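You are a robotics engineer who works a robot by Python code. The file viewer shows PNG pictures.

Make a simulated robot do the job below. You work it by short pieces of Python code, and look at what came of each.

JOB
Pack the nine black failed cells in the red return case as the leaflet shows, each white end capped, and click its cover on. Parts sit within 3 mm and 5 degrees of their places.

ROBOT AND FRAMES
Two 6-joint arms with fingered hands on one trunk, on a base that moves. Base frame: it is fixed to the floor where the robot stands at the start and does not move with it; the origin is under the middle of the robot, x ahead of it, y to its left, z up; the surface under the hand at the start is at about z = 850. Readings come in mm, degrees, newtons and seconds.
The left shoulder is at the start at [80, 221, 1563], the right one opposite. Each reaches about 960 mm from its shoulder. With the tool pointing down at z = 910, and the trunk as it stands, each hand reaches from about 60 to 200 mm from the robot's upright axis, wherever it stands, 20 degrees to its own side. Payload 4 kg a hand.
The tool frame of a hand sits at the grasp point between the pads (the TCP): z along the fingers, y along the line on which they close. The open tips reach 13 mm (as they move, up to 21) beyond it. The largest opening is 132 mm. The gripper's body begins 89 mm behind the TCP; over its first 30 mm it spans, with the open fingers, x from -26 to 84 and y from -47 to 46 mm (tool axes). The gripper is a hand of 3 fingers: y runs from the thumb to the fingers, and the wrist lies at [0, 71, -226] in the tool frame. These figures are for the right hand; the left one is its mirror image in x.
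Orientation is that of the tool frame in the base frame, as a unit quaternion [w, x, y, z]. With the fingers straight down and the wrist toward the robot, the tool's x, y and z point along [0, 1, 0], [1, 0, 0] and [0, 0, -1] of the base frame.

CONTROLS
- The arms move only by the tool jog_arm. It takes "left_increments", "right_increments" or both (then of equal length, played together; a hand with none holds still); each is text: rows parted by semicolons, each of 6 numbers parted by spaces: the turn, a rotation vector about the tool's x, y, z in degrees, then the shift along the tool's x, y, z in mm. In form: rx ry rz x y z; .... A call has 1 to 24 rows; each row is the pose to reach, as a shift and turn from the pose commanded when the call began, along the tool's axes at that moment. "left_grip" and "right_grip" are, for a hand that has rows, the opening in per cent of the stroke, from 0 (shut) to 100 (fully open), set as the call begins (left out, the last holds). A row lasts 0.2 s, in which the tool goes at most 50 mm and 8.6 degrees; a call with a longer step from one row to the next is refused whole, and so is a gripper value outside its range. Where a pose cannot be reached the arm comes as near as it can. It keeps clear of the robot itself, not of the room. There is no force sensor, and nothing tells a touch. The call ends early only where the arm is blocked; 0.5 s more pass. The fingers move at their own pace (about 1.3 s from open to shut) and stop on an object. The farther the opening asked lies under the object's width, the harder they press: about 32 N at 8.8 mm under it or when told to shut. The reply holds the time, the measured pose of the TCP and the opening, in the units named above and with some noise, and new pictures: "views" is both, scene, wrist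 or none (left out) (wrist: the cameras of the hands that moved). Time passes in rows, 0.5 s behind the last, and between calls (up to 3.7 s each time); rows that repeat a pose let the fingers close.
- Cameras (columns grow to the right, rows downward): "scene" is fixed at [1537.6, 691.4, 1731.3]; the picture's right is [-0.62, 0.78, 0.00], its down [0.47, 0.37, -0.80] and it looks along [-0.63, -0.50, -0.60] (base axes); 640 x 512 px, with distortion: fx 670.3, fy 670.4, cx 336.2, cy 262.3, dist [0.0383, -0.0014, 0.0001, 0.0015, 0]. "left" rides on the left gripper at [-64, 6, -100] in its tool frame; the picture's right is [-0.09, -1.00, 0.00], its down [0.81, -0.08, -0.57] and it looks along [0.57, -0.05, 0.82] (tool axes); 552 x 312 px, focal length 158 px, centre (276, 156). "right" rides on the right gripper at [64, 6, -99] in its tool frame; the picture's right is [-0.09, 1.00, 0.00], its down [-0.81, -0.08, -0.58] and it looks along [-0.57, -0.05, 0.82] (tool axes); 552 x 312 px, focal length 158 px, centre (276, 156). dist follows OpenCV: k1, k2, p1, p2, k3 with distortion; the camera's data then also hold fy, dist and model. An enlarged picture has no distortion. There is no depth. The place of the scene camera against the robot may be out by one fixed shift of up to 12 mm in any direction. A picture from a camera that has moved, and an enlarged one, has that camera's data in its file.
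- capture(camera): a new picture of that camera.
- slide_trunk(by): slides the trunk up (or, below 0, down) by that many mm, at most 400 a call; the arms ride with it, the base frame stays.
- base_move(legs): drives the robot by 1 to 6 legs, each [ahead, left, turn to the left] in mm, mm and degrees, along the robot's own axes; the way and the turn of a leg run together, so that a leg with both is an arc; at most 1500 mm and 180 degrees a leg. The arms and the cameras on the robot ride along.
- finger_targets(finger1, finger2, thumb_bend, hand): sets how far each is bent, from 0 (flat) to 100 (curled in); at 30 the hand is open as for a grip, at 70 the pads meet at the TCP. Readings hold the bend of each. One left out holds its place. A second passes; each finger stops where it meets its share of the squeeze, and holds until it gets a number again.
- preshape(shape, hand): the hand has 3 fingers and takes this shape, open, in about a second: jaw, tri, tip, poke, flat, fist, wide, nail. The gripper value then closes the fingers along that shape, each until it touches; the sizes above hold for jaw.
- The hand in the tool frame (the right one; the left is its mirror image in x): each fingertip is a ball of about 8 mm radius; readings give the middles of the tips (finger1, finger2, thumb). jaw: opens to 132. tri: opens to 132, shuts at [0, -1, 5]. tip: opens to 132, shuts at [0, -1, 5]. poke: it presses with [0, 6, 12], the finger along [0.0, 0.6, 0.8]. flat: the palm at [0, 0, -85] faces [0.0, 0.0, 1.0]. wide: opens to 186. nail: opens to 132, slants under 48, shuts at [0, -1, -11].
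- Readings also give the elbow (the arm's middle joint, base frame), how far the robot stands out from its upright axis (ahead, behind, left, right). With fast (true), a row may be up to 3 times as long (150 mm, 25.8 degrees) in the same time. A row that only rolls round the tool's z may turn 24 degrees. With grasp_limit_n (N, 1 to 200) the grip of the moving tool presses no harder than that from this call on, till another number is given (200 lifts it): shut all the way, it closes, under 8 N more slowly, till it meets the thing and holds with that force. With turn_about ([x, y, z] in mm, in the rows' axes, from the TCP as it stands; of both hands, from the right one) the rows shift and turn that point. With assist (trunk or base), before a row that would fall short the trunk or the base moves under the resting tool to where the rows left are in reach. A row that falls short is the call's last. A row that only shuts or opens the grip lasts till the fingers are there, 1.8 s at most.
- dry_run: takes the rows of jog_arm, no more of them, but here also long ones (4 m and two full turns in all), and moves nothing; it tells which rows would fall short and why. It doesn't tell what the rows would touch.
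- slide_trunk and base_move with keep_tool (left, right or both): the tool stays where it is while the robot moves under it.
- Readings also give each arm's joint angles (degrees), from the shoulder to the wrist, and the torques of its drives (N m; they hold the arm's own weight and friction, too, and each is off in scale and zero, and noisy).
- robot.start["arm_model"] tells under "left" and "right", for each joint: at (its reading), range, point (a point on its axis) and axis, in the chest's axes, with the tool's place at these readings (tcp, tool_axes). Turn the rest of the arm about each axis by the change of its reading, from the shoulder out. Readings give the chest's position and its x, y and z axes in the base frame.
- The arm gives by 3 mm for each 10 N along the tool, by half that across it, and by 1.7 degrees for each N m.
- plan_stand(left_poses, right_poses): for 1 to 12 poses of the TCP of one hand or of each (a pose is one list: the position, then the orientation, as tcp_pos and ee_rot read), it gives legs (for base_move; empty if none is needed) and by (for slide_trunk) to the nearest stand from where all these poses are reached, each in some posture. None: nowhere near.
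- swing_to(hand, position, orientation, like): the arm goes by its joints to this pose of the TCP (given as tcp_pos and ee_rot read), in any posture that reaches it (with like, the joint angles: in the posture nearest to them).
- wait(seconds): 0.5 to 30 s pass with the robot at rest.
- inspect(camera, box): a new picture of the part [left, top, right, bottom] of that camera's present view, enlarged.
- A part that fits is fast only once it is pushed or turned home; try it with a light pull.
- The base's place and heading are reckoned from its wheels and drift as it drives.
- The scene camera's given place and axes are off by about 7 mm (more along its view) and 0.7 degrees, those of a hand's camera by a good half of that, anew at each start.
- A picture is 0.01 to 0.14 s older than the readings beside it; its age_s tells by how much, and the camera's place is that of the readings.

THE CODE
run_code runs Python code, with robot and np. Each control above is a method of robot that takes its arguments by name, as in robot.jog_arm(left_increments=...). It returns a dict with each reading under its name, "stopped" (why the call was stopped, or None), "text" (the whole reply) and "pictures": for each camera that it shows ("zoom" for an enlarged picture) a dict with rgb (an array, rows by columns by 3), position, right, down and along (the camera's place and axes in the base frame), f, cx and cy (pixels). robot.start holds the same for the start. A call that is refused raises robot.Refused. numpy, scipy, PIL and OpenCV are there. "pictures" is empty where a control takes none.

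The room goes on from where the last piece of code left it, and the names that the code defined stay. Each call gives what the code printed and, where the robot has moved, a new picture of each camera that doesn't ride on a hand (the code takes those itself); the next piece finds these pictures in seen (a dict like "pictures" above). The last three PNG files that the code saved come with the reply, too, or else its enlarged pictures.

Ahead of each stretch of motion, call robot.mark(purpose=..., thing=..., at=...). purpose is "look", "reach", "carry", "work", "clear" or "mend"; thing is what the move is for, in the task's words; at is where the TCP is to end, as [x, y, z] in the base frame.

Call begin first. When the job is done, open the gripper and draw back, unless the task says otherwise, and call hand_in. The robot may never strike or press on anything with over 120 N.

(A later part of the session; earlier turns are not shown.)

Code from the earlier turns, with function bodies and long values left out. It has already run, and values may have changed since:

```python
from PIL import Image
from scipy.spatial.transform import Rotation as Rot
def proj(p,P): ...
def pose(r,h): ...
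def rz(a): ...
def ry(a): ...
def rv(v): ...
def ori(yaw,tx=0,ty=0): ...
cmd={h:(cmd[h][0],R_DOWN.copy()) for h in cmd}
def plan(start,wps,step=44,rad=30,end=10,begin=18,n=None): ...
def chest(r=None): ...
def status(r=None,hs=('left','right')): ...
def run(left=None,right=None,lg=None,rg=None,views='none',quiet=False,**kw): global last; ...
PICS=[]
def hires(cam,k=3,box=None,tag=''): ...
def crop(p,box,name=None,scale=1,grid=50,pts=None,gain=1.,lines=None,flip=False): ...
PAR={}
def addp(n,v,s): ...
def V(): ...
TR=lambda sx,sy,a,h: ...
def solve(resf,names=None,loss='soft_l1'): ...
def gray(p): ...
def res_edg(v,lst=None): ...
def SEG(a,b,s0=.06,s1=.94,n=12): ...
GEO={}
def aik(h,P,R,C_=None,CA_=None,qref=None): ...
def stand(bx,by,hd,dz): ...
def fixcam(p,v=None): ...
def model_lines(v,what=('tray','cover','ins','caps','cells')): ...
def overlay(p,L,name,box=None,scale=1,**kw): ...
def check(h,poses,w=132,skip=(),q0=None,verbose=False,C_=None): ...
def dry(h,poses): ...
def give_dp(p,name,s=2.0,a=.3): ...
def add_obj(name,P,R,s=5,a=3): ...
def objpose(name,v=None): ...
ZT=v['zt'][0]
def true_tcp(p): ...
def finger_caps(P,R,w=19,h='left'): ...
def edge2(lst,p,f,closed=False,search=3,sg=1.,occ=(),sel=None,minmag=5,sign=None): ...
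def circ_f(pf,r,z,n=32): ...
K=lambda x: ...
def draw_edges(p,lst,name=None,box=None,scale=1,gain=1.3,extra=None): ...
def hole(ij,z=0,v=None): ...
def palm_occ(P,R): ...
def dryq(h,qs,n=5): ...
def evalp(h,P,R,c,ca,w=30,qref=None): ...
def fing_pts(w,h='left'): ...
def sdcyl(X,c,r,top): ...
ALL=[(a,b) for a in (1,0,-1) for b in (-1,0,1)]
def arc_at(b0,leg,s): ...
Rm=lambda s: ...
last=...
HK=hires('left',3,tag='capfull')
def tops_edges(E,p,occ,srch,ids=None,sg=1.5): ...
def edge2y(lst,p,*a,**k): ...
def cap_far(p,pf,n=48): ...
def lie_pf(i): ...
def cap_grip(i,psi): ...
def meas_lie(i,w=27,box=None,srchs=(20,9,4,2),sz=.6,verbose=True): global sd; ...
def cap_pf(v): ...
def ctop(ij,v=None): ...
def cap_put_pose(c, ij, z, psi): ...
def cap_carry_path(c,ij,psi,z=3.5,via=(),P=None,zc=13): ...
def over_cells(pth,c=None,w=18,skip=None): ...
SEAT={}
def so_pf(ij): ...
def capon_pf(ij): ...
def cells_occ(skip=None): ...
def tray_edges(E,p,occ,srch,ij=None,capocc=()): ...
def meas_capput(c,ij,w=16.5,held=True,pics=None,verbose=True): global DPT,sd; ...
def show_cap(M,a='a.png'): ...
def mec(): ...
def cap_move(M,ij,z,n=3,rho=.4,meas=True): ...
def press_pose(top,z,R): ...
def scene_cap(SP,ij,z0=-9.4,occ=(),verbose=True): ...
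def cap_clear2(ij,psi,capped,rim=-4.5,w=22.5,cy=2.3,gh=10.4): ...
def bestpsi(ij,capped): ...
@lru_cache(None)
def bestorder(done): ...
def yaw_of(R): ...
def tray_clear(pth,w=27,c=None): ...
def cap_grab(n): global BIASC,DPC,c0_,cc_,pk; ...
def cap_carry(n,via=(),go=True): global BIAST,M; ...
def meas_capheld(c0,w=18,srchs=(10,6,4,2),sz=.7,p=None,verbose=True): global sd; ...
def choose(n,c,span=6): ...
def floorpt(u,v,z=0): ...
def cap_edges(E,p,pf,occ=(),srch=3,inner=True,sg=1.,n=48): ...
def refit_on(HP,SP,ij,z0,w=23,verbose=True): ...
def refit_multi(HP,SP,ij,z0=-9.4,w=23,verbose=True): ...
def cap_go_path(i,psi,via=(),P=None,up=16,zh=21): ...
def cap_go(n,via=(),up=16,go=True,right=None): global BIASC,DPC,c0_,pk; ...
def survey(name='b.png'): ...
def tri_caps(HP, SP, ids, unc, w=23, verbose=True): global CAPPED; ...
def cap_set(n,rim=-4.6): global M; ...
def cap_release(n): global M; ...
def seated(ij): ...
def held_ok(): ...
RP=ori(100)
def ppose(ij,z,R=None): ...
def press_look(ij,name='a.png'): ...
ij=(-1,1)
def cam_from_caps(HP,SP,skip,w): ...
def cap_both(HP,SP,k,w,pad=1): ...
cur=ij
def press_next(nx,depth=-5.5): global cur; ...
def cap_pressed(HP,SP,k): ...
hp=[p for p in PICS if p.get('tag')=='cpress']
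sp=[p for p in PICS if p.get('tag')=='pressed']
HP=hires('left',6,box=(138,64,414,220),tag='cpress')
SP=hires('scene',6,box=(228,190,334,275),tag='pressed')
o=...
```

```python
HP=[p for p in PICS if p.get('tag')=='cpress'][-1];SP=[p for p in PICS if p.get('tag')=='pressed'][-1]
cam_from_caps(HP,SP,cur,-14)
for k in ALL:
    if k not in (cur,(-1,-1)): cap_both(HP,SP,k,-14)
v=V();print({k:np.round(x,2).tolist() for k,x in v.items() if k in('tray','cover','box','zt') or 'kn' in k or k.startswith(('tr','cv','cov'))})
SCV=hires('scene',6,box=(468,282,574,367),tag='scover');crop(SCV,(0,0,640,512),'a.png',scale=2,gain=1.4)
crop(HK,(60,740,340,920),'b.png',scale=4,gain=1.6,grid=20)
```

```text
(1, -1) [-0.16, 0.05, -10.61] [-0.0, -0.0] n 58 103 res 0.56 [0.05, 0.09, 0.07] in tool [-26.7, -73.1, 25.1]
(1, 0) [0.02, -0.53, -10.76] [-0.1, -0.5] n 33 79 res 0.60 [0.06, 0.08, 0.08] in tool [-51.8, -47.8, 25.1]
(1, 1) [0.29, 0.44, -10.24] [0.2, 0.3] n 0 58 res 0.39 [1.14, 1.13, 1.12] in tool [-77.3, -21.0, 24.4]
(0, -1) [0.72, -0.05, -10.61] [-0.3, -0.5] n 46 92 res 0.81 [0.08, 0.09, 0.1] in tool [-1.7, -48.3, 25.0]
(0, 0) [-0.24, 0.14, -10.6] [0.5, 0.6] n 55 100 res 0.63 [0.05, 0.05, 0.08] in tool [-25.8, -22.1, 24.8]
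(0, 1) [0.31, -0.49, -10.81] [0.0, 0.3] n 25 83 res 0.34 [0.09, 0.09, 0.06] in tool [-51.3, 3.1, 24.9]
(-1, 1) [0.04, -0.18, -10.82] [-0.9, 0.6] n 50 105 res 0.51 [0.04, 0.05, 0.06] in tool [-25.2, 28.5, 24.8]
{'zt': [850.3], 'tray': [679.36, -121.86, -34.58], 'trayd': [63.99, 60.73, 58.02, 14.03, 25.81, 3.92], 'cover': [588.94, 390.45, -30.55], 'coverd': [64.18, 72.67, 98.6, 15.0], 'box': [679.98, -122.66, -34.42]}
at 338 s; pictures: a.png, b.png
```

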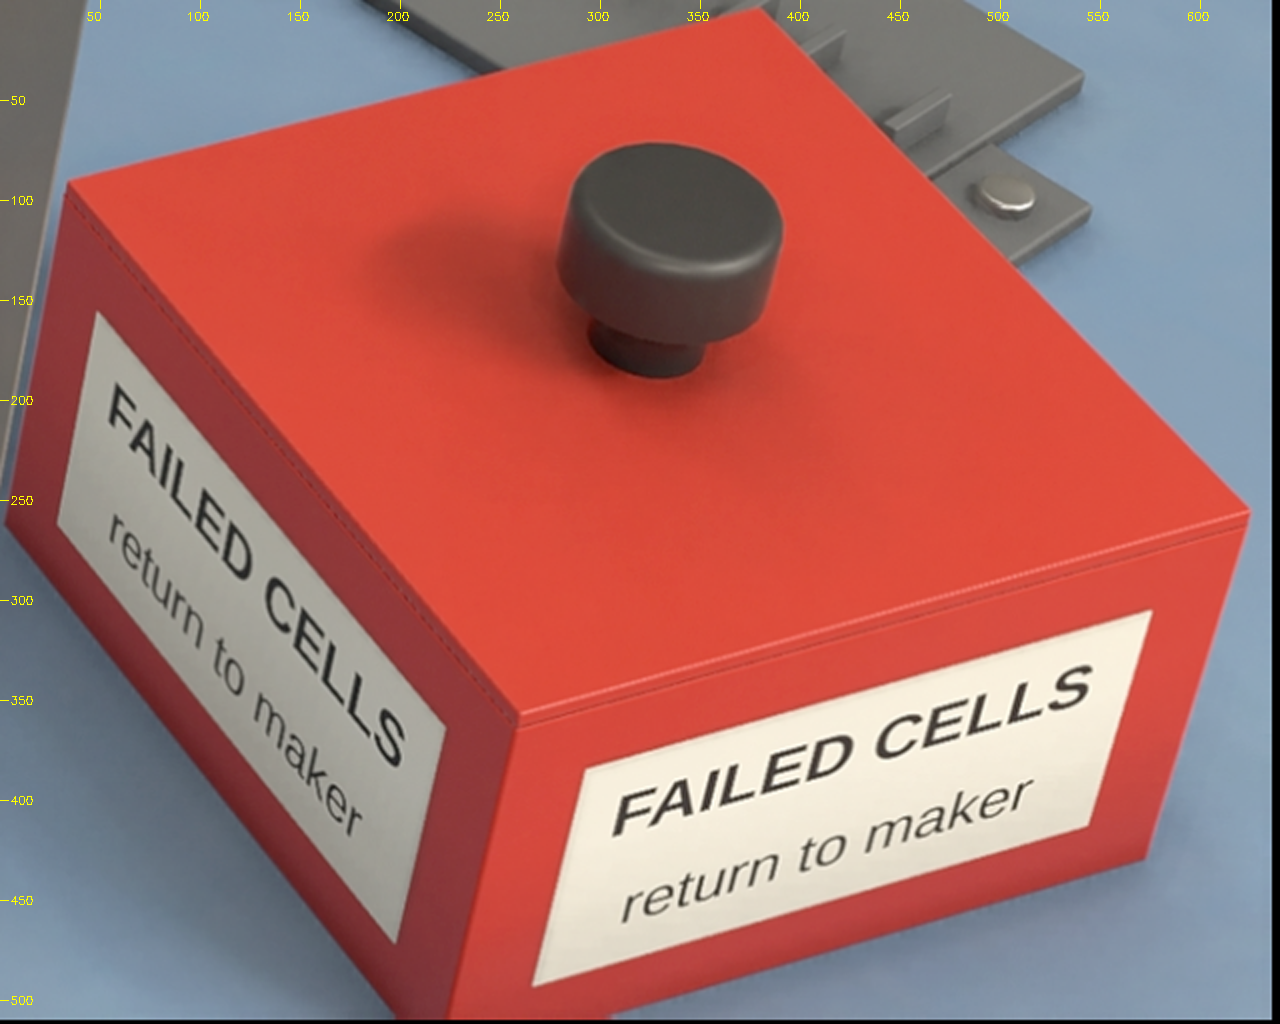

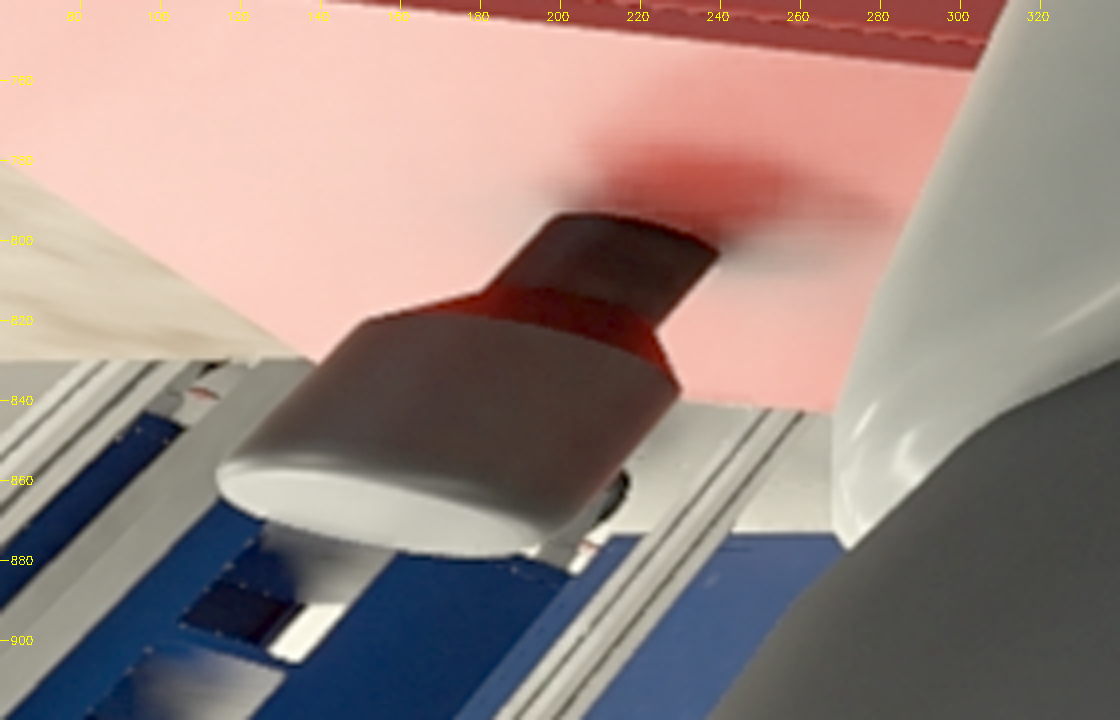

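```python
KZ=90.6;KT=np.array([0,2.15,4.75])
def knob_pose(xy,zb,psi,th):
    R=ori(psi)@ry(th);return np.r_[xy,ZT+zb+KZ]-R@KT,R
def cov_eval(st_,th,verbose=True):
    c,ca=stand(*st_);o={}
    for nm,xy,y0,zs in [('pick',V()['cover'][:2],-30.55,(0,25)),('put',V()['tray'][:2],-34.58,(14,90))]:
        for k in range(4):
            y=y0+90*k;s=[]
            for z in zs:
                q,m,cl=evalp('left',*knob_pose(xy,z,y,th),c,ca,qref=np.array([20,0,0,100,0,-80,0.])*[1,1,1,1,1,1,1])
                qq,mm=aik('left',*knob_pose(xy,z,y,th),c,ca)
                s.append((round(mm),round(cl),None if qq is None else np.round(qq).astype(int).tolist()))
            if verbose and min(x[0] for x in s)>-8: print('  ',nm,round(y),s)
for st_ in [(203,116,-43.2,-41),(203,116,-43.2,20)]:
    for th in (0,10): print(st_,th);cov_eval(st_,th)
```

```text
(203, 116, -43.2, -41) 0
   pick -31 [(-1, 272, [72, -17, 0, 116, -38, -116, -72]), (-5, 272, [72, -17, 0, 120, -40, -120, -75])]
   pick 149 [(4, 221, [103, -23, 0, 121, -140, 96, -85]), (4, 222, [103, -23, 0, 124, -140, 99, -82])]
   pick 239 [(19, 232, [80, -32, 0, 126, -17, -58, -153]), (17, 230, [80, -32, 0, 130, -16, -62, -155])]
   put 55 [(22, 138, [0, 6, 0, 95, 40, -93, 104]), (12, 141, [0, 8, 0, 105, 41, -103, 112])]
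   put 145 [(14, 81, [-12, -1, 0, 104, -14, -65, -158]), (11, 112, [-12, 1, 0, 114, -13, -78, -161])]
(203, 116, -43.2, -41) 10
   pick -31 [(4, 281, [67, -22, 0, 120, -40, -111, -61]), (1, 281, [67, -22, 0, 124, -41, -114, -64])]
   pick 149 [(4, 240, [103, -17, 0, 115, -139, 104, -78]), (4, 241, [103, -16, 0, 119, -138, 107, -75])]
   pick 239 [(5, 300, [93, -34, 0, 126, 1, -52, -167]), (5, 298, [93, -34, 0, 130, 1, -56, -167])]
   put 55 [(16, 141, [1, 12, 0, 87, 42, -99, 109]), (7, 149, [1, 14, 0, 97, 44, -108, 117])]
   put 145 [(11, 110, [-6, -3, 0, 105, -2, -61, -161]), (10, 135, [-6, -1, 0, 116, -2, -74, -162])]
   put 235 [(6, 39, [-19, 7, 0, 94, -42, -109, -70]), (-3, 72, [-19, 9, 0, 104, -45, -118, -79])]
(203, 116, -43.2, 20) 0
   pick -31 [(7, 282, [72, -17, 0, 106, -36, -108, -65]), (3, 282, [72, -17, 0, 110, -37, -112, -68])]
   pick 149 [(4, 244, [103, -22, 0, 110, -140, 88, -91]), (4, 243, [103, -23, 0, 114, -140, 91, -89])]
   pick 239 [(23, 240, [80, -31, 0, 115, -19, -48, -149]), (21, 236, [80, -31, 0, 120, -18, -52, -151])]
   put 55 [(29, 141, [0, 6, 0, 85, 40, -86, 97]), (20, 141, [0, 6, 0, 97, 40, -95, 105])]
   put 145 [(17, 84, [-12, -2, 0, 94, -16, -55, -155]), (14, 123, [-12, -1, 0, 106, -14, -68, -158])]
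   put 235 [(9, 62, [-17, 13, 0, 76, -37, -106, -69]), (-1, 94, [-17, 13, 0, 89, -40, -116, -78])]
(203, 116, -43.2, 20) 10
   pick -31 [(12, 302, [67, -22, 0, 109, -38, -103, -55]), (9, 303, [67, -22, 0, 113, -39, -106, -57])]
   pick 149 [(4, 260, [103, -16, 0, 105, -140, 97, -84]), (4, 259, [103, -17, 0, 109, -140, 100, -82])]
   pick 239 [(5, 306, [93, -32, 0, 115, 2, -42, -167]), (5, 303, [93, -33, 0, 120, 2, -46, -167])]
   put 55 [(23, 148, [1, 13, 0, 76, 41, -92, 102]), (14, 158, [1, 12, 0, 89, 42, -101, 110])]
   put 145 [(11, 113, [-6, -3, 0, 95, -2, -51, -161]), (11, 136, [-6, -3, 0, 107, -2, -64, -161])]
   put 235 [(14, 47, [-19, 7, 0, 83, -40, -101, -63]), (4, 88, [-19, 7, 0, 96, -42, -111, -71])]
at 338 s; pictures: none, as the robot has not moved
```

```python
TH=9.;DZ=55
c,ca=chest();c2=c+[0,0,DZ];SH_=c2+ca@GEO['left']['S'];print(SH_)
CVXY=V()['cover'][:2].copy();TRXY=V()['tray'][:2].copy();PY=-30.55;QY=-34.58-180
def polar(xy): d=np.array(xy)-SH_[:2];return np.hypot(*d),np.degrees(np.arctan2(d[1],d[0]))
print(polar(CVXY),polar(TRXY))
def carry_wps(n=24,bulge=25):
    r0,a0=polar(CVXY);r1,a1=polar(TRXY);o=[]
    for s in np.linspace(0,1,n+1)[1:]:
        r=r0+(r1-r0)*s+bulge*np.sin(np.pi*s**.7);a=a0+(a1-a0)*s;z=14+(92-14)*min(1,s/.6)
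        o.append((SH_[:2]+r*np.array([np.cos(np.radians(a)),np.sin(np.radians(a))]),z,PY+(QY-PY)*s))
    return o
q=np.array([67,-22,0,109,-38,-103,-55.]);QS=[]
for xy,z,y in [(CVXY,0,PY),(CVXY,14,PY)]+carry_wps(12)+[(TRXY,14,QY)]:
    q,m=aik('left',*knob_pose(xy,z,y,TH),c2,ca,qref=q);QS.append(q);print(np.round(xy),round(z),round(y),np.round(q).astype(int).tolist(),round(m))
qn=np.array(last['left_joint angles'])
print(dryq('left',[[10,-8,0,105,30,-90,90],[40,-12,0,105,0,-108,20],QS[1],QS[0]],n=3)[0])
print(dryq('left',[[10,-8,0,105,30,-90,90],[40,-12,0,105,0,-108,20]]+QS[1:],n=1)[0])
```

```text
[ 405.7  224.1 1578.2]
(np.float64(247.4774496181988), np.float64(42.23674581697399)) (np.float64(441.09699090061713), np.float64(-51.65720010798935))
[589. 390.] 0 -31 [67, -21, 0, 109, -38, -105, -56] 10
[589. 390.] 14 -31 [67, -21, 0, 112, -38, -107, -58] 8
[634. 380.] 25 -46 [61, -18, 0, 112, -40, -103, -67] 12
[673. 358.] 36 -61 [55, -17, 0, 112, -41, -98, -75] 17
[708. 327.] 46 -77 [49, -15, 0, 113, -41, -94, -83] 21
[736. 288.] 57 -92 [42, -14, 0, 113, -40, -90, -91] 25
[758. 243.] 68 -107 [36, -13, 0, 114, -38, -86, -100] 29
[772. 194.] 79 -123 [30, -11, 0, 115, -35, -82, -108] 32
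[778. 141.] 90 -138 [24, -10, 0, 115, -31, -79, -117] 32
[775.  87.] 92 -153 [18, -9, 0, 114, -26, -75, -125] 33
[764.  32.] 92 -169 [12, -7, 0, 113, -21, -71, -134] 34
[744. -22.] 92 -184 [6, -6, 0, 112, -16, -68, -143] 29
[716. -73.] 92 -199 [0, -4, 0, 110, -9, -66, -152] 20
[ 679. -122.] 92 -215 [-6, -2, 0, 108, -3, -65, -162] 10
[ 679. -122.] 14 -215 [-6, -3, 0, 96, -3, -52, -161] 11
every row is in reach
left hand would fall short: row 7 (row 7: joint 5 at its end (1 is at the shoulder); short by 45.0 mm and 310.0 degrees; another posture of the arm reaches the last pose; with assist the robot looks for a place from which the rows are in reach)
at 338 s; pictures: scene
```

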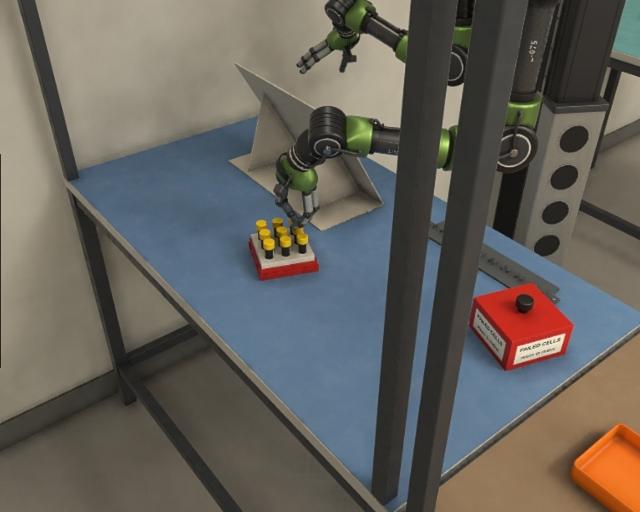

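```python
def rows_txt(c,poses):
    P0,R0_=c;prev=np.zeros(3);o=[]
    for P,R in poses:
        w=np.degrees(Rot.from_matrix(R0_.T@R).as_rotvec());n=np.linalg.norm(w)
        if n>1:
            w2=w*(n-360)/n
            if np.linalg.norm(w2-prev)<np.linalg.norm(w-prev): w=w2
        prev=w;o.append(' '.join('%.3f'%x for x in np.r_[w,R0_.T@(P-P0)]))
    return '; '.join(o)
robot.mark(purpose='clear',thing='yellow caps',at=list(map(float,cmd['left'][0]+[0,0,DZ])))
z0=chest()[0][2];last=robot.slide_trunk(by=DZ);print(last['stopped'],chest()[0][2]-z0)
for h in cmd: cmd[h]=(cmd[h][0]+[0,0,DZ],cmd[h][1])
status()
HP=hires('left',6,box=(138,12,414,220),tag='allcaps');SP=hires('scene',6,box=(228,190,334,290),tag='allcaps')
E0=cam_from_caps(HP,SP,None,-14);Ea=[]
for k in ALL: o,E=cap_both(HP,SP,k,-14);Ea+=E
print(np.round(true_tcp(HP)[0]-cmd['left'][0],1))
Image.fromarray(np.hstack([draw_edges(HP,Ea,None,box=(330,100,1330,900),gain=1.2),draw_edges(SP,Ea,None,box=(110,130,560,530),scale=2,gain=1.2)])).save('a.png')
```

```text
None 53.0
t 339.0 stopped None chest [203.1, 112.7, 1575.6] base [202.9, 116.1, -43.2]
left [ 649.6 -103.4  988.6] err [-0.8 -2.7 -0.8] [ 0.   0.  -0.4] w 0.0 q [-4.9, -6.4, 0.0, 105.5, 22.3, -65.4, 144.6]
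right [  80.9 -502.5 1067.4] err [ 1.9 -0.2 -1.9] [-0.1  0.1 -0.1] w 132.0 q [42.4, -12.4, 0.0, 120.5, -34.9, -91.8, -62.3]
(1, -1) [-0.2, -0.03, -10.62] [-0.2, -0.3] n 58 103 res 0.45 [0.06, 0.08, 0.08] in tool [-26.8, -73.7, 74.4]
(1, 0) [0.1, -0.51, -10.65] [-0.0, -0.4] n 58 104 res 0.51 [0.05, 0.06, 0.06] in tool [-52.0, -48.4, 74.4]
(1, 1) [-0.22, 0.1, -10.7] [0.2, -0.4] n 38 96 res 0.42 [0.04, 0.05, 0.05] in tool [-76.9, -21.8, 74.4]
(0, -1) [0.61, -0.13, -10.59] [-0.3, -0.2] n 58 104 res 0.52 [0.07, 0.08, 0.09] in tool [-1.7, -48.9, 74.5]
(0, 0) [-0.33, 0.11, -10.63] [-0.1, -0.2] n 58 103 res 0.47 [0.05, 0.06, 0.07] in tool [-25.8, -22.7, 74.5]
(0, 1) [0.35, -0.46, -10.71] [0.3, 0.2] n 48 106 res 0.34 [0.09, 0.09, 0.06] in tool [-51.4, 2.5, 74.5]
(-1, -1) [0.46, 0.22, -10.53] [-0.1, -0.2] n 24 71 res 0.48 [0.11, 0.12, 0.12] in tool [24.3, -23.5, 74.6]
(-1, 0) [0.1, 0.36, -10.68] [-0.2, 0.1] n 34 82 res 0.40 [0.07, 0.06, 0.08] in tool [-0.4, 2.5, 74.7]
(-1, 1) [-0.03, -0.16, -10.73] [-0.5, 0.5] n 59 119 res 0.36 [0.05, 0.05, 0.05] in tool [-25.2, 27.9, 74.7]
[ 0.3 -3.9 -0.5]
at 339 s; pictures: scene, a.png
```

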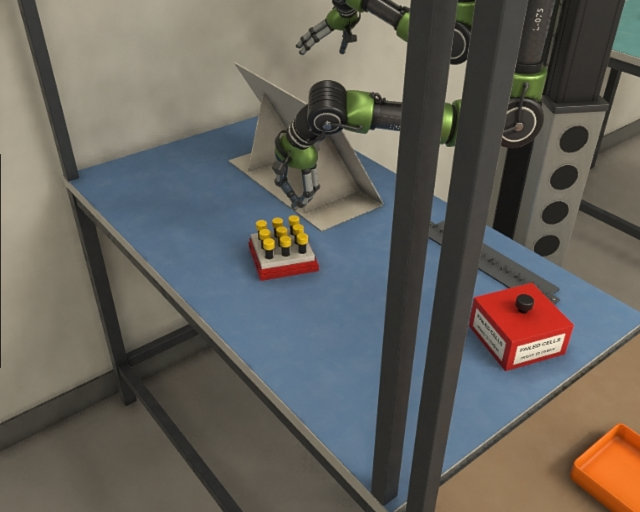

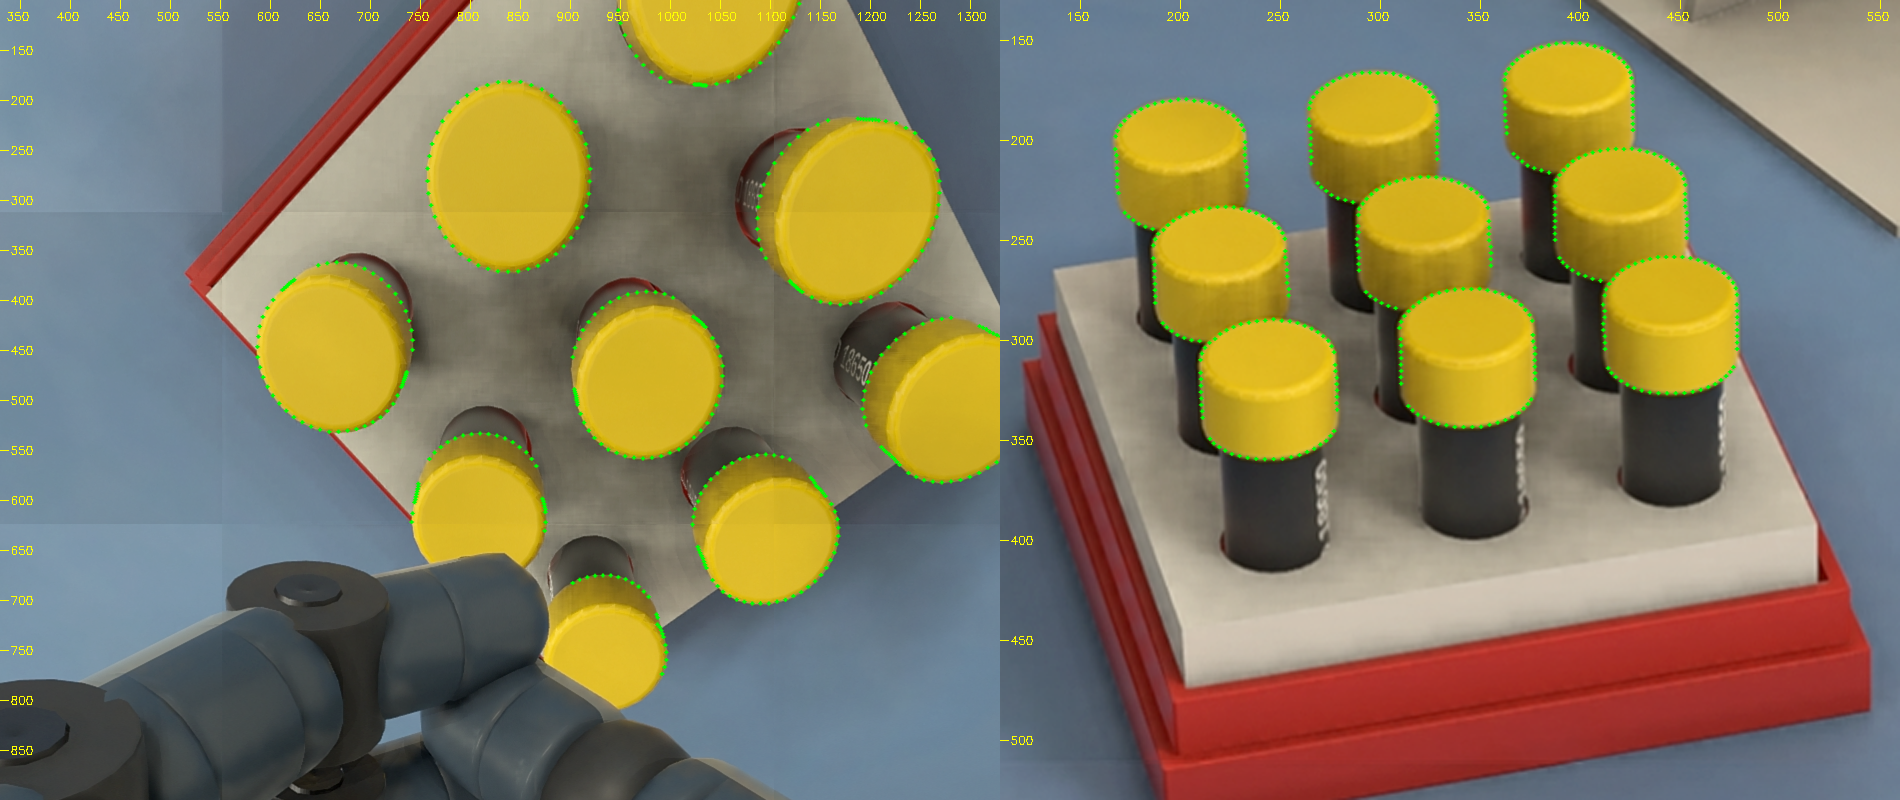

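```python
HT=hires('left',6,box=(138,0,460,208),tag='trayfull');ST=hires('scene',6,box=(230,205,336,290),tag='strayfull')
cam_from_caps(HT,ST,None,-14)
def red_img(p):
    g=gray(p)
    if '_rr' not in p: p['_rr']=np.ascontiguousarray(np.repeat((g[...,0]-(g[...,1]+g[...,2])/2)[...,None],3,2))
    return p['_rr']
def edge2r(lst,p,*a,**k):
    g=gray(p);p['_g']=red_img(p)
    try: edge2(lst,p,*a,**k)
    finally: p['_g']=g
SQ=[(1,1),(-1,1),(-1,-1),(1,-1)]
def sides_facing(p,half=64,P=None,R=None):
    v=V();c=fixcam(p)['position'];P=np.r_[v['tray'][:2],0] if P is None else P;R=rz(v['tray'][2]) if R is None else R;l=R.T@(c-P);o=[]
    for k in range(4):
        a,b=SQ[k],SQ[(k+1)%4];n=(np.array(a)+b)/2
        o.append((a,b,n@l[:2]-half))
    return o
def trayE(E,p,srch,occ=(),lip=True,sg=1.):
    fs=sides_facing(p)
    for k,(a,b,d) in enumerate(fs):
        if d>2:
            edge2r(E,p,SEG(TR(*a,0,None),TR(*b,0,None),.03,.97,30),False,srch,sg,occ,minmag=8)
            if p['h']=='scene':
                edge2(E,p,SEG(TR(*a,0,3),TR(*b,0,3),.03,.97,20),False,min(srch,2),1.5*sg,occ,minmag=2.5)
                for cn,nb in ((a,fs[k-1][2]),(b,fs[(k+1)%4][2])):
                    if nb<0:
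                        edge2r(E,p,SEG(TR(*cn,0,None),TR(*cn,0,3),.15,.85,10),False,srch,sg,occ,minmag=8)
                        if lip: edge2r(E,p,SEG(TR(*cn,1,3),TR(*cn,1,4),.3,.9,8),False,srch,sg,occ,minmag=8)
            if lip and p['h']=='scene': edge2r(E,p,SEG(TR(*a,2,4),TR(*b,2,4),.06,.94,24),False,srch,sg,occ,minmag=8)
        elif p['h']!='scene' and d>-60: edge2r(E,p,SEG(TR(*a,0,3),TR(*b,0,3),.03,.97,30),False,srch,sg,occ,minmag=8)
addp('tray',V()['tray'],[1,1,.5]);P,R=true_tcp(HT);occ=finger_caps(P,R,-14)+cells_occ()
for srch in (5,3,2):
    E=[];trayE(E,ST,srch);trayE(E,HT,srch+2,occ)
    sd=solve(lambda v:res_edg(v,E),['tray']);print(V()['tray'].round(2).tolist(),sd['tray'].round(2).tolist(),np.std(res_edg(V(),E)).round(2),V()['box'].round(2).tolist())
draw_edges(ST,E,'a.png',scale=2,gain=1.4);draw_edges(HT,E,'b.png',scale=.9,gain=1.4)
```

```text
[679.28, -122.14, -34.58] [0.03, 0.03, 0.04] 0.67 [679.98, -122.66, -34.42]
[679.29, -122.15, -34.59] [0.03, 0.03, 0.04] 0.48 [679.98, -122.66, -34.42]
[679.3, -122.16, -34.6] [0.03, 0.03, 0.04] 0.42 [679.98, -122.66, -34.42]
at 339 s; pictures: a.png, b.png
```

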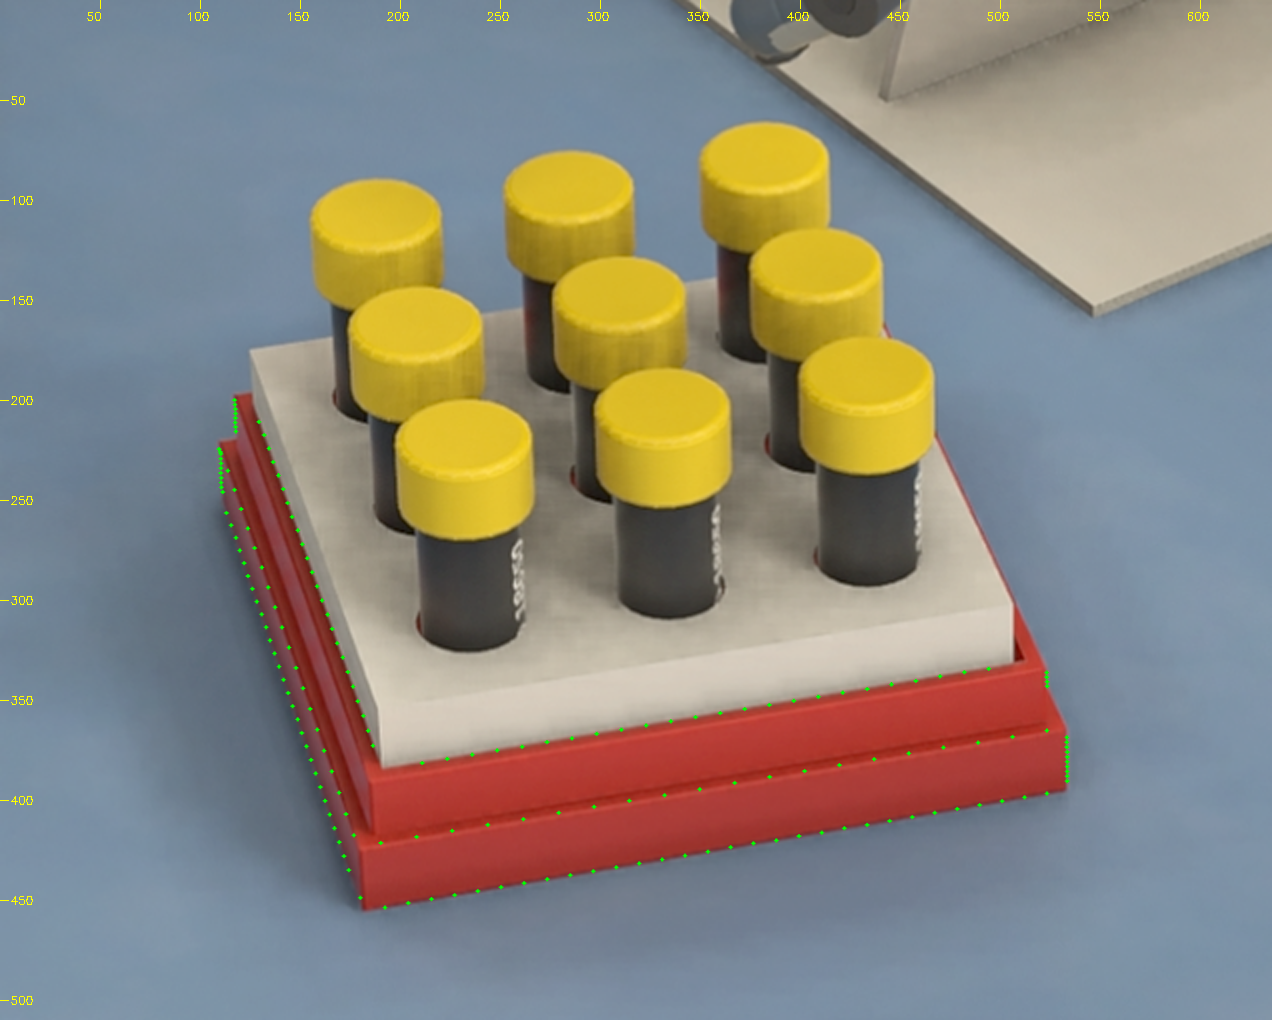

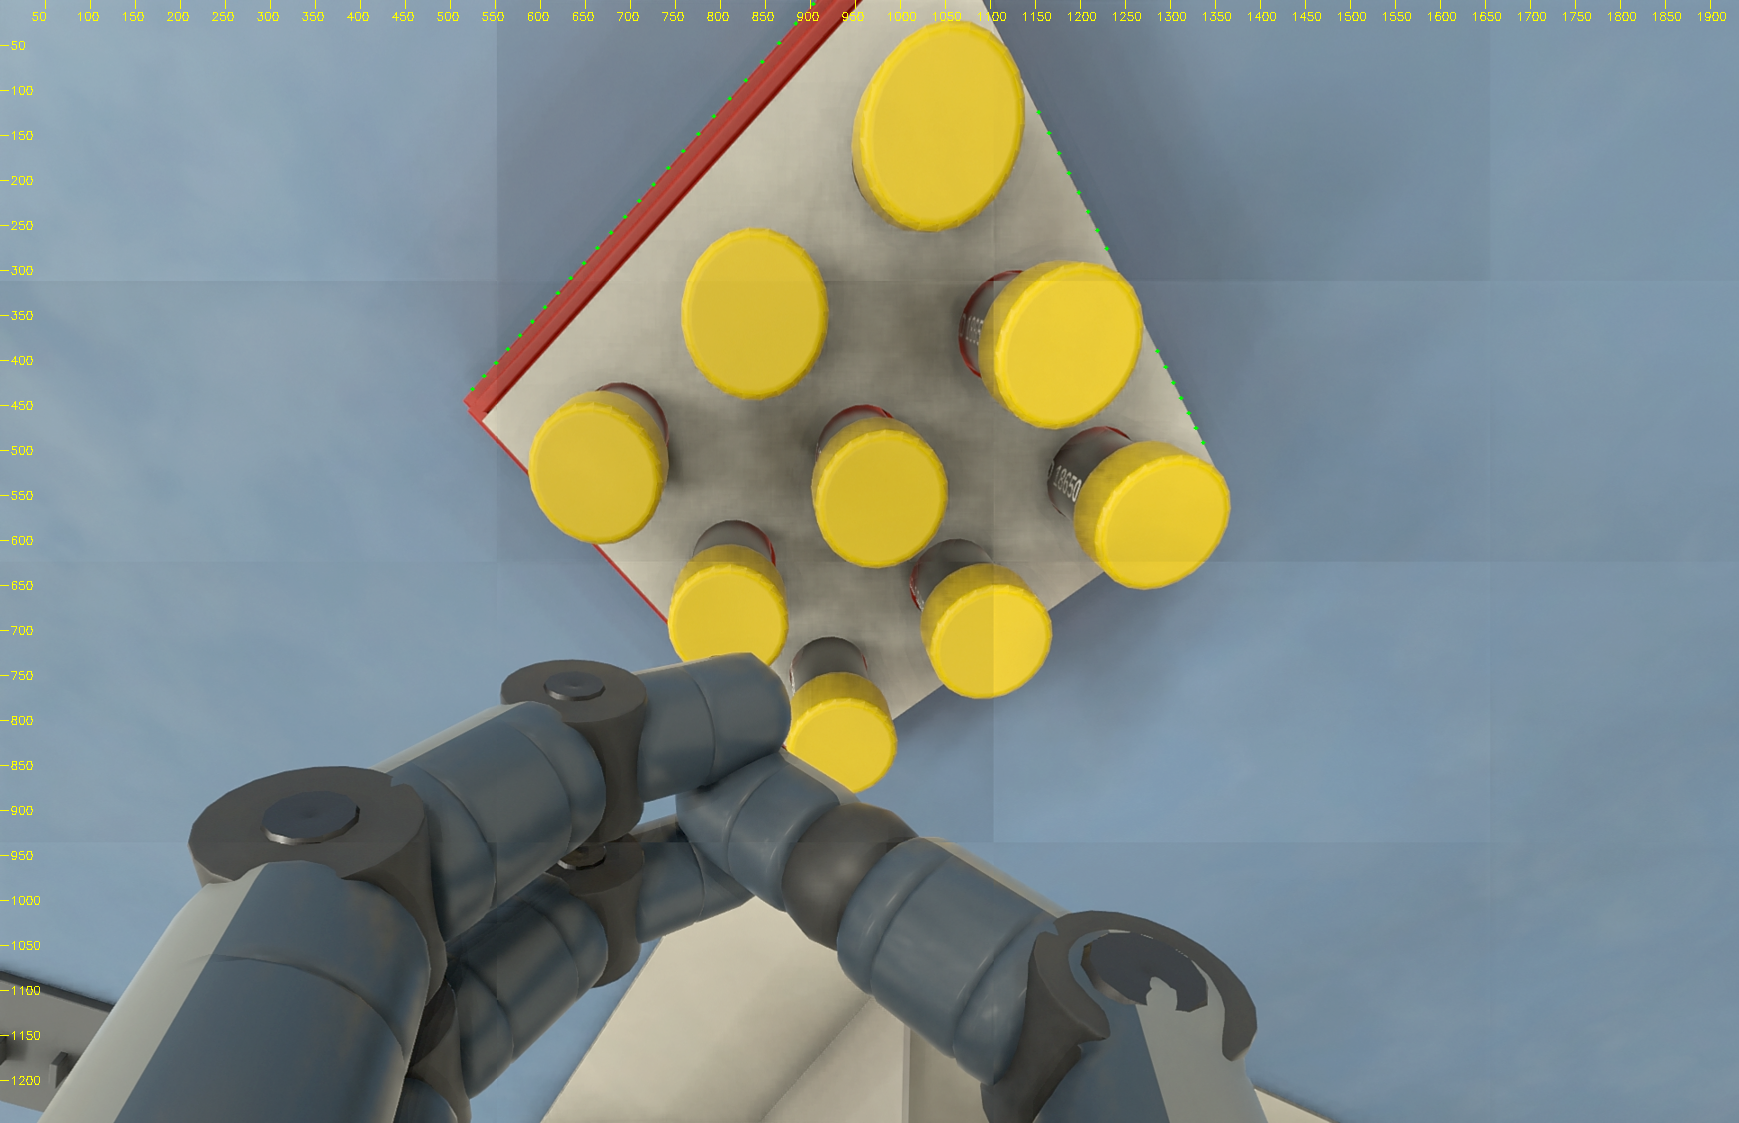

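```python
TRXY=V()['tray'][:2].copy();QY=V()['tray'][2]-180
c,ca=chest();SH_=c+ca@GEO['left']['S'];BIASV=np.array([0.,-1.5,0.])
Hk=knob_pose(CVXY,24,PY,TH);Hk=(Hk[0]-BIASV,Hk[1])
q=np.array(last['left_joint angles']);r0,a0=polar(cmd['left'][0][:2]);r1,a1=polar(Hk[0][:2]);QS=[]
for s in np.linspace(0,1,13)[1:]:
    r=r0+(r1-r0)*s;a=a0+(a1-a0)*s;z=cmd['left'][0][2]+(Hk[0][2]+16-cmd['left'][0][2])*s
    P=np.r_[SH_[:2]+r*np.array([np.cos(np.radians(a)),np.sin(np.radians(a))]),z];R=ori(100+(PY-100)*s)@ry(TH*s)
    for lean in np.arange(0,40,1.):
        R2=rz(a)@ry(-lean)@rz(-a)@R;q2,m=aik('left',P,R2,c,ca,qref=q)
        if q2[5]>-108: break
    q=q2;QS.append((P,R2));print(np.round(P),lean,np.round(q).astype(int).tolist())
pth=plan(cmd['left'],QS+[Hk],rad=14,begin=16,end=6)
m,cl,q=check('left',pth,w=38,skip=('tray',));print(np.round(q),len(pth));dry('left',pth)
X0,r_=fing_pts(38);print([round((sdcyl(P+BIASV+X0@R.T,CVXY,15,ZT+98.6)-r_).min()) for P,R in pth[-6:]])
```

```text
[684. -54. 989.] 0.0 [7, -5, 0, 104, 33, -76, 124]
[710.  -5. 989.] 0.0 [17, -4, 0, 102, 39, -89, 108]
[727.  46. 988.] 0.0 [25, -2, 0, 100, 41, -101, 93]
[736.  97. 988.] 8.0 [33, -4, 0, 103, 39, -108, 74]
[738. 147. 988.] 21.0 [40, -11, 0, 110, 32, -107, 51]
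[732. 195. 987.] 27.0 [45, -15, 0, 114, 21, -108, 35]
[720. 240. 987.] 30.0 [48, -18, 0, 116, 9, -107, 21]
[701. 281. 987.] 30.0 [49, -20, 0, 118, -3, -108, 9]
[678. 317. 987.] 28.0 [51, -22, 0, 118, -15, -108, -2]
[650. 348. 986.] 24.0 [54, -24, 0, 118, -25, -108, -16]
[619. 373. 986.] 17.0 [58, -25, 0, 118, -34, -107, -33]
[587. 392. 986.] 3.0 [67, -23, 0, 118, -40, -108, -58]
rows 22 margins [37, 38, 28, 19, 12, 8, 7, 8, 7, 7, 7, 7, 7, 7, 7, 7, 7, 8, 7, 7, 7, 7] maxdq 13
clear {'cover': (31, 21), 'knob': (6, 21)}
[  68.  -21.    0.  114.  -39. -108.  -59.] 22
every row is in reach
[27, 21, 22, 24, 19, 11]
at 339 s; pictures: scene
```

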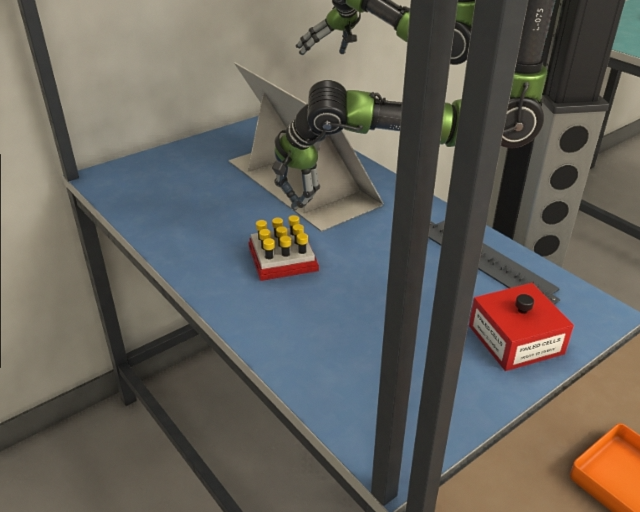

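```python
robot.mark(purpose='reach',thing='cover',at=list(map(float,knob_pose(CVXY,0,PY,TH)[0])))
run(left=pth,lg=38/1.32)
HV=hires('left',3,tag='covfull');SV=hires('scene',6,box=(464,278,580,378),tag='scov')
overlay(HV,model_lines(V(),['cover']),'a.png');overlay(SV,model_lines(V(),['cover']),'b.png')
```

```text
t 343.9 stopped None chest [202.3, 114.3, 1575.9] base [202.9, 116.1, -43.2]
left [587.8 391.9 970.2] err [ 1.1 -0.5  0.6] [ 0.  0. -0.] w 38.2 q [68.9, -21.3, 0.0, 114.3, -38.9, -107.1, -60.1]
at 344 s; pictures: scene, a.png, b.png
```

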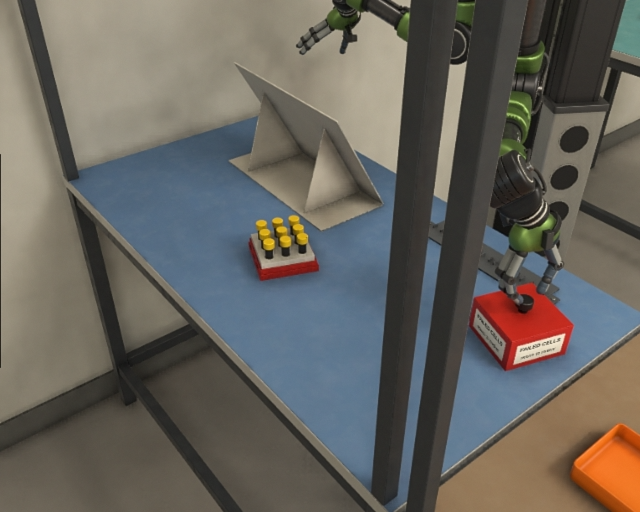

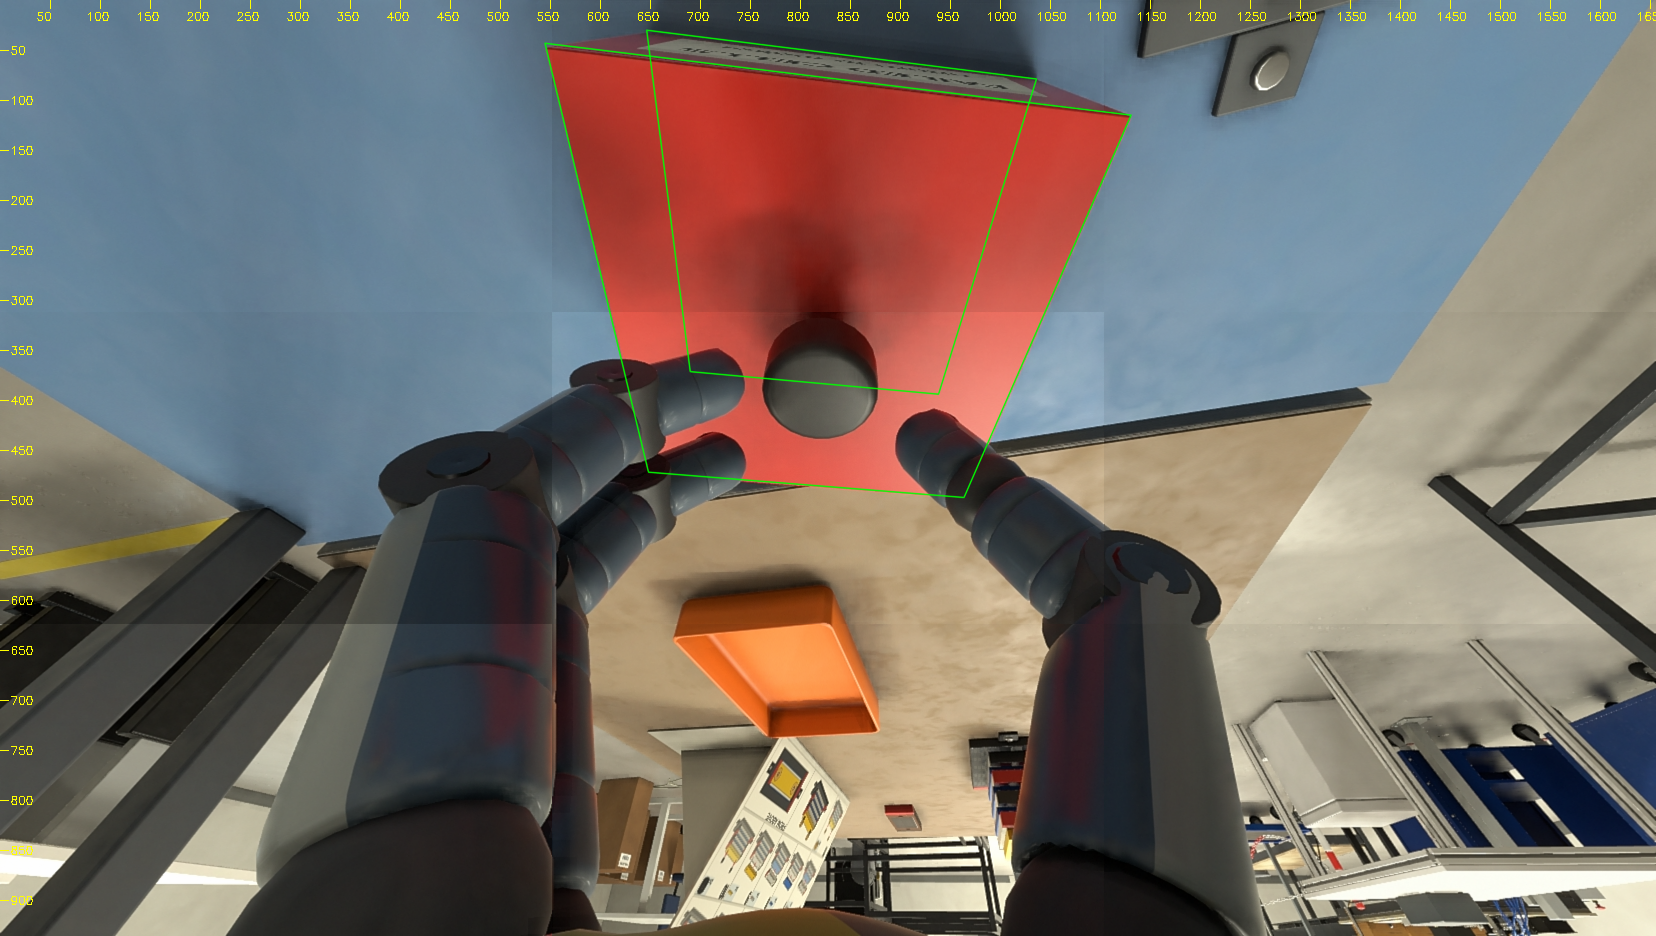

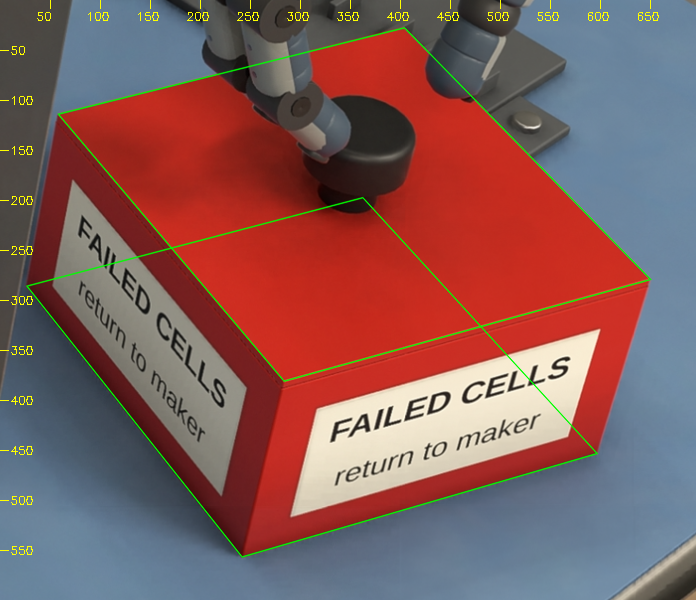

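```python
addp('label',[48,14,58],[4,4,4]);addp('coverd',V()['coverd'],[.3,.4,.01,.01])
def cvp(pf,x,y,z):
    def f(v):
        P,R=pf(v);return P+R@np.array([x(v),y(v),z(v)])
    return f
def cvc(pf,s,t): return cvp(pf,lambda v:s[0]*v['coverd'][0],lambda v:s[1]*v['coverd'][0],lambda v:t*v['coverd'][1])
def coverE(E,p,pf,srch,occ=(),rim=True,labels=True,sg=1.):
    P,R=pf(V());fs=sides_facing(p,64,P,R);sc=p['h']=='scene'
    for k,(a,b,d) in enumerate(fs):
        if d>2:
            if rim: edge2r(E,p,SEG(cvc(pf,a,0),cvc(pf,b,0),.03,.97,30),False,srch,sg,occ,minmag=6)
            for cn,nb in ((a,fs[k-1][2]),(b,fs[(k+1)%4][2])):
                if nb<0: edge2r(E,p,SEG(cvc(pf,cn,0),cvc(pf,cn,1),.1,.95,16),False,srch,sg,occ,minmag=6)
            if labels and sc:
                n=(np.array(a)+b)/2;t=(np.array(b)-a)/2
                L=lambda s,j,n=n,t=t:cvp(pf,lambda v:n[0]*v['coverd'][0]+s*t[0]*v['label'][0],lambda v:n[1]*v['coverd'][0]+s*t[1]*v['label'][0],lambda v:v['label'][j])
                for A,B,m in [(L(-1,1),L(1,1),16),(L(-1,2),L(1,2),16),(L(-1,1),L(-1,2),10),(L(1,1),L(1,2),10)]: edge2r(E,p,SEG(A,B,.06,.94,m),False,srch,sg,occ,minmag=8)
        else: edge2r(E,p,SEG(cvc(pf,a,1),cvc(pf,b,1),.03,.97,30),False,srch,sg,occ,minmag=6)
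flat_pf=lambda v:(np.r_[v['cover'][:2],v['zt'][0]],rz(v['cover'][2]))
HV=hires('left',6,box=(138,0,414,208),tag='cov6');give_dp(HV,'cov',2,.12);addp('cover',V()['cover'],[1,1,.3])
for srch in (16,10,5,3,2):
    P,R=true_tcp(HV);occ=[(a,b,r+1) for a,b,r in finger_caps(P,R,38)]+[(P+[0,0,-32],P+[0,0,-26],18)];E=[]
    coverE(E,HV,flat_pf,srch,occ,sg=1.5);coverE(E,SV,flat_pf,max(srch*.8,2),occ+palm_occ(P,R))
    sd=solve(lambda v:res_edg(v,E),['dp_cov','cover','label']+(['coverd'] if srch<6 else []))
    v=V();print(v['cover'].round(2).tolist(),v['label'].round(2).tolist(),v['coverd'].round(2).tolist(),v['dp_cov'].round(2).tolist(),np.std(res_edg(v,E)).round(2))
P,R=true_tcp(HV);print('true-cmd',np.round(P-cmd['left'][0],2),np.round(np.degrees(Rot.from_matrix(R@cmd['left'][1].T).as_rotvec()),2))
draw_edges(HV,E,'a.png',scale=.9);draw_edges(SV,E,'b.png',scale=1.6)
```

```text
[589.05, 390.3, -30.48] [50.04, 11.61, 56.95] [64.18, 72.67, 98.6, 15.0] [0.08, -0.34, -0.26, -0.06, 0.01, -0.12] 0.47
[589.06, 390.3, -30.48] [50.04, 11.61, 56.94] [64.18, 72.67, 98.6, 15.0] [0.09, -0.34, -0.26, -0.05, 0.01, -0.12] 0.46
[588.78, 390.21, -30.49] [50.08, 11.61, 56.95] [64.39, 72.31, 98.6, 15.0] [-0.35, -0.69, -0.21, -0.03, -0.0, -0.13] 0.3
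[588.76, 390.21, -30.5] [50.07, 11.6, 56.94] [64.4, 72.28, 98.6, 15.0] [-0.39, -0.69, -0.22, -0.04, -0.0, -0.13] 0.31
[588.76, 390.22, -30.5] [50.07, 11.61, 56.93] [64.39, 72.29, 98.6, 15.0] [-0.39, -0.7, -0.22, -0.03, -0.0, -0.14] 0.3
true-cmd [ 0.7 -1.4 -0.4] [ 0.  -0.2 -0.2]
at 344 s; pictures: a.png, b.png
```

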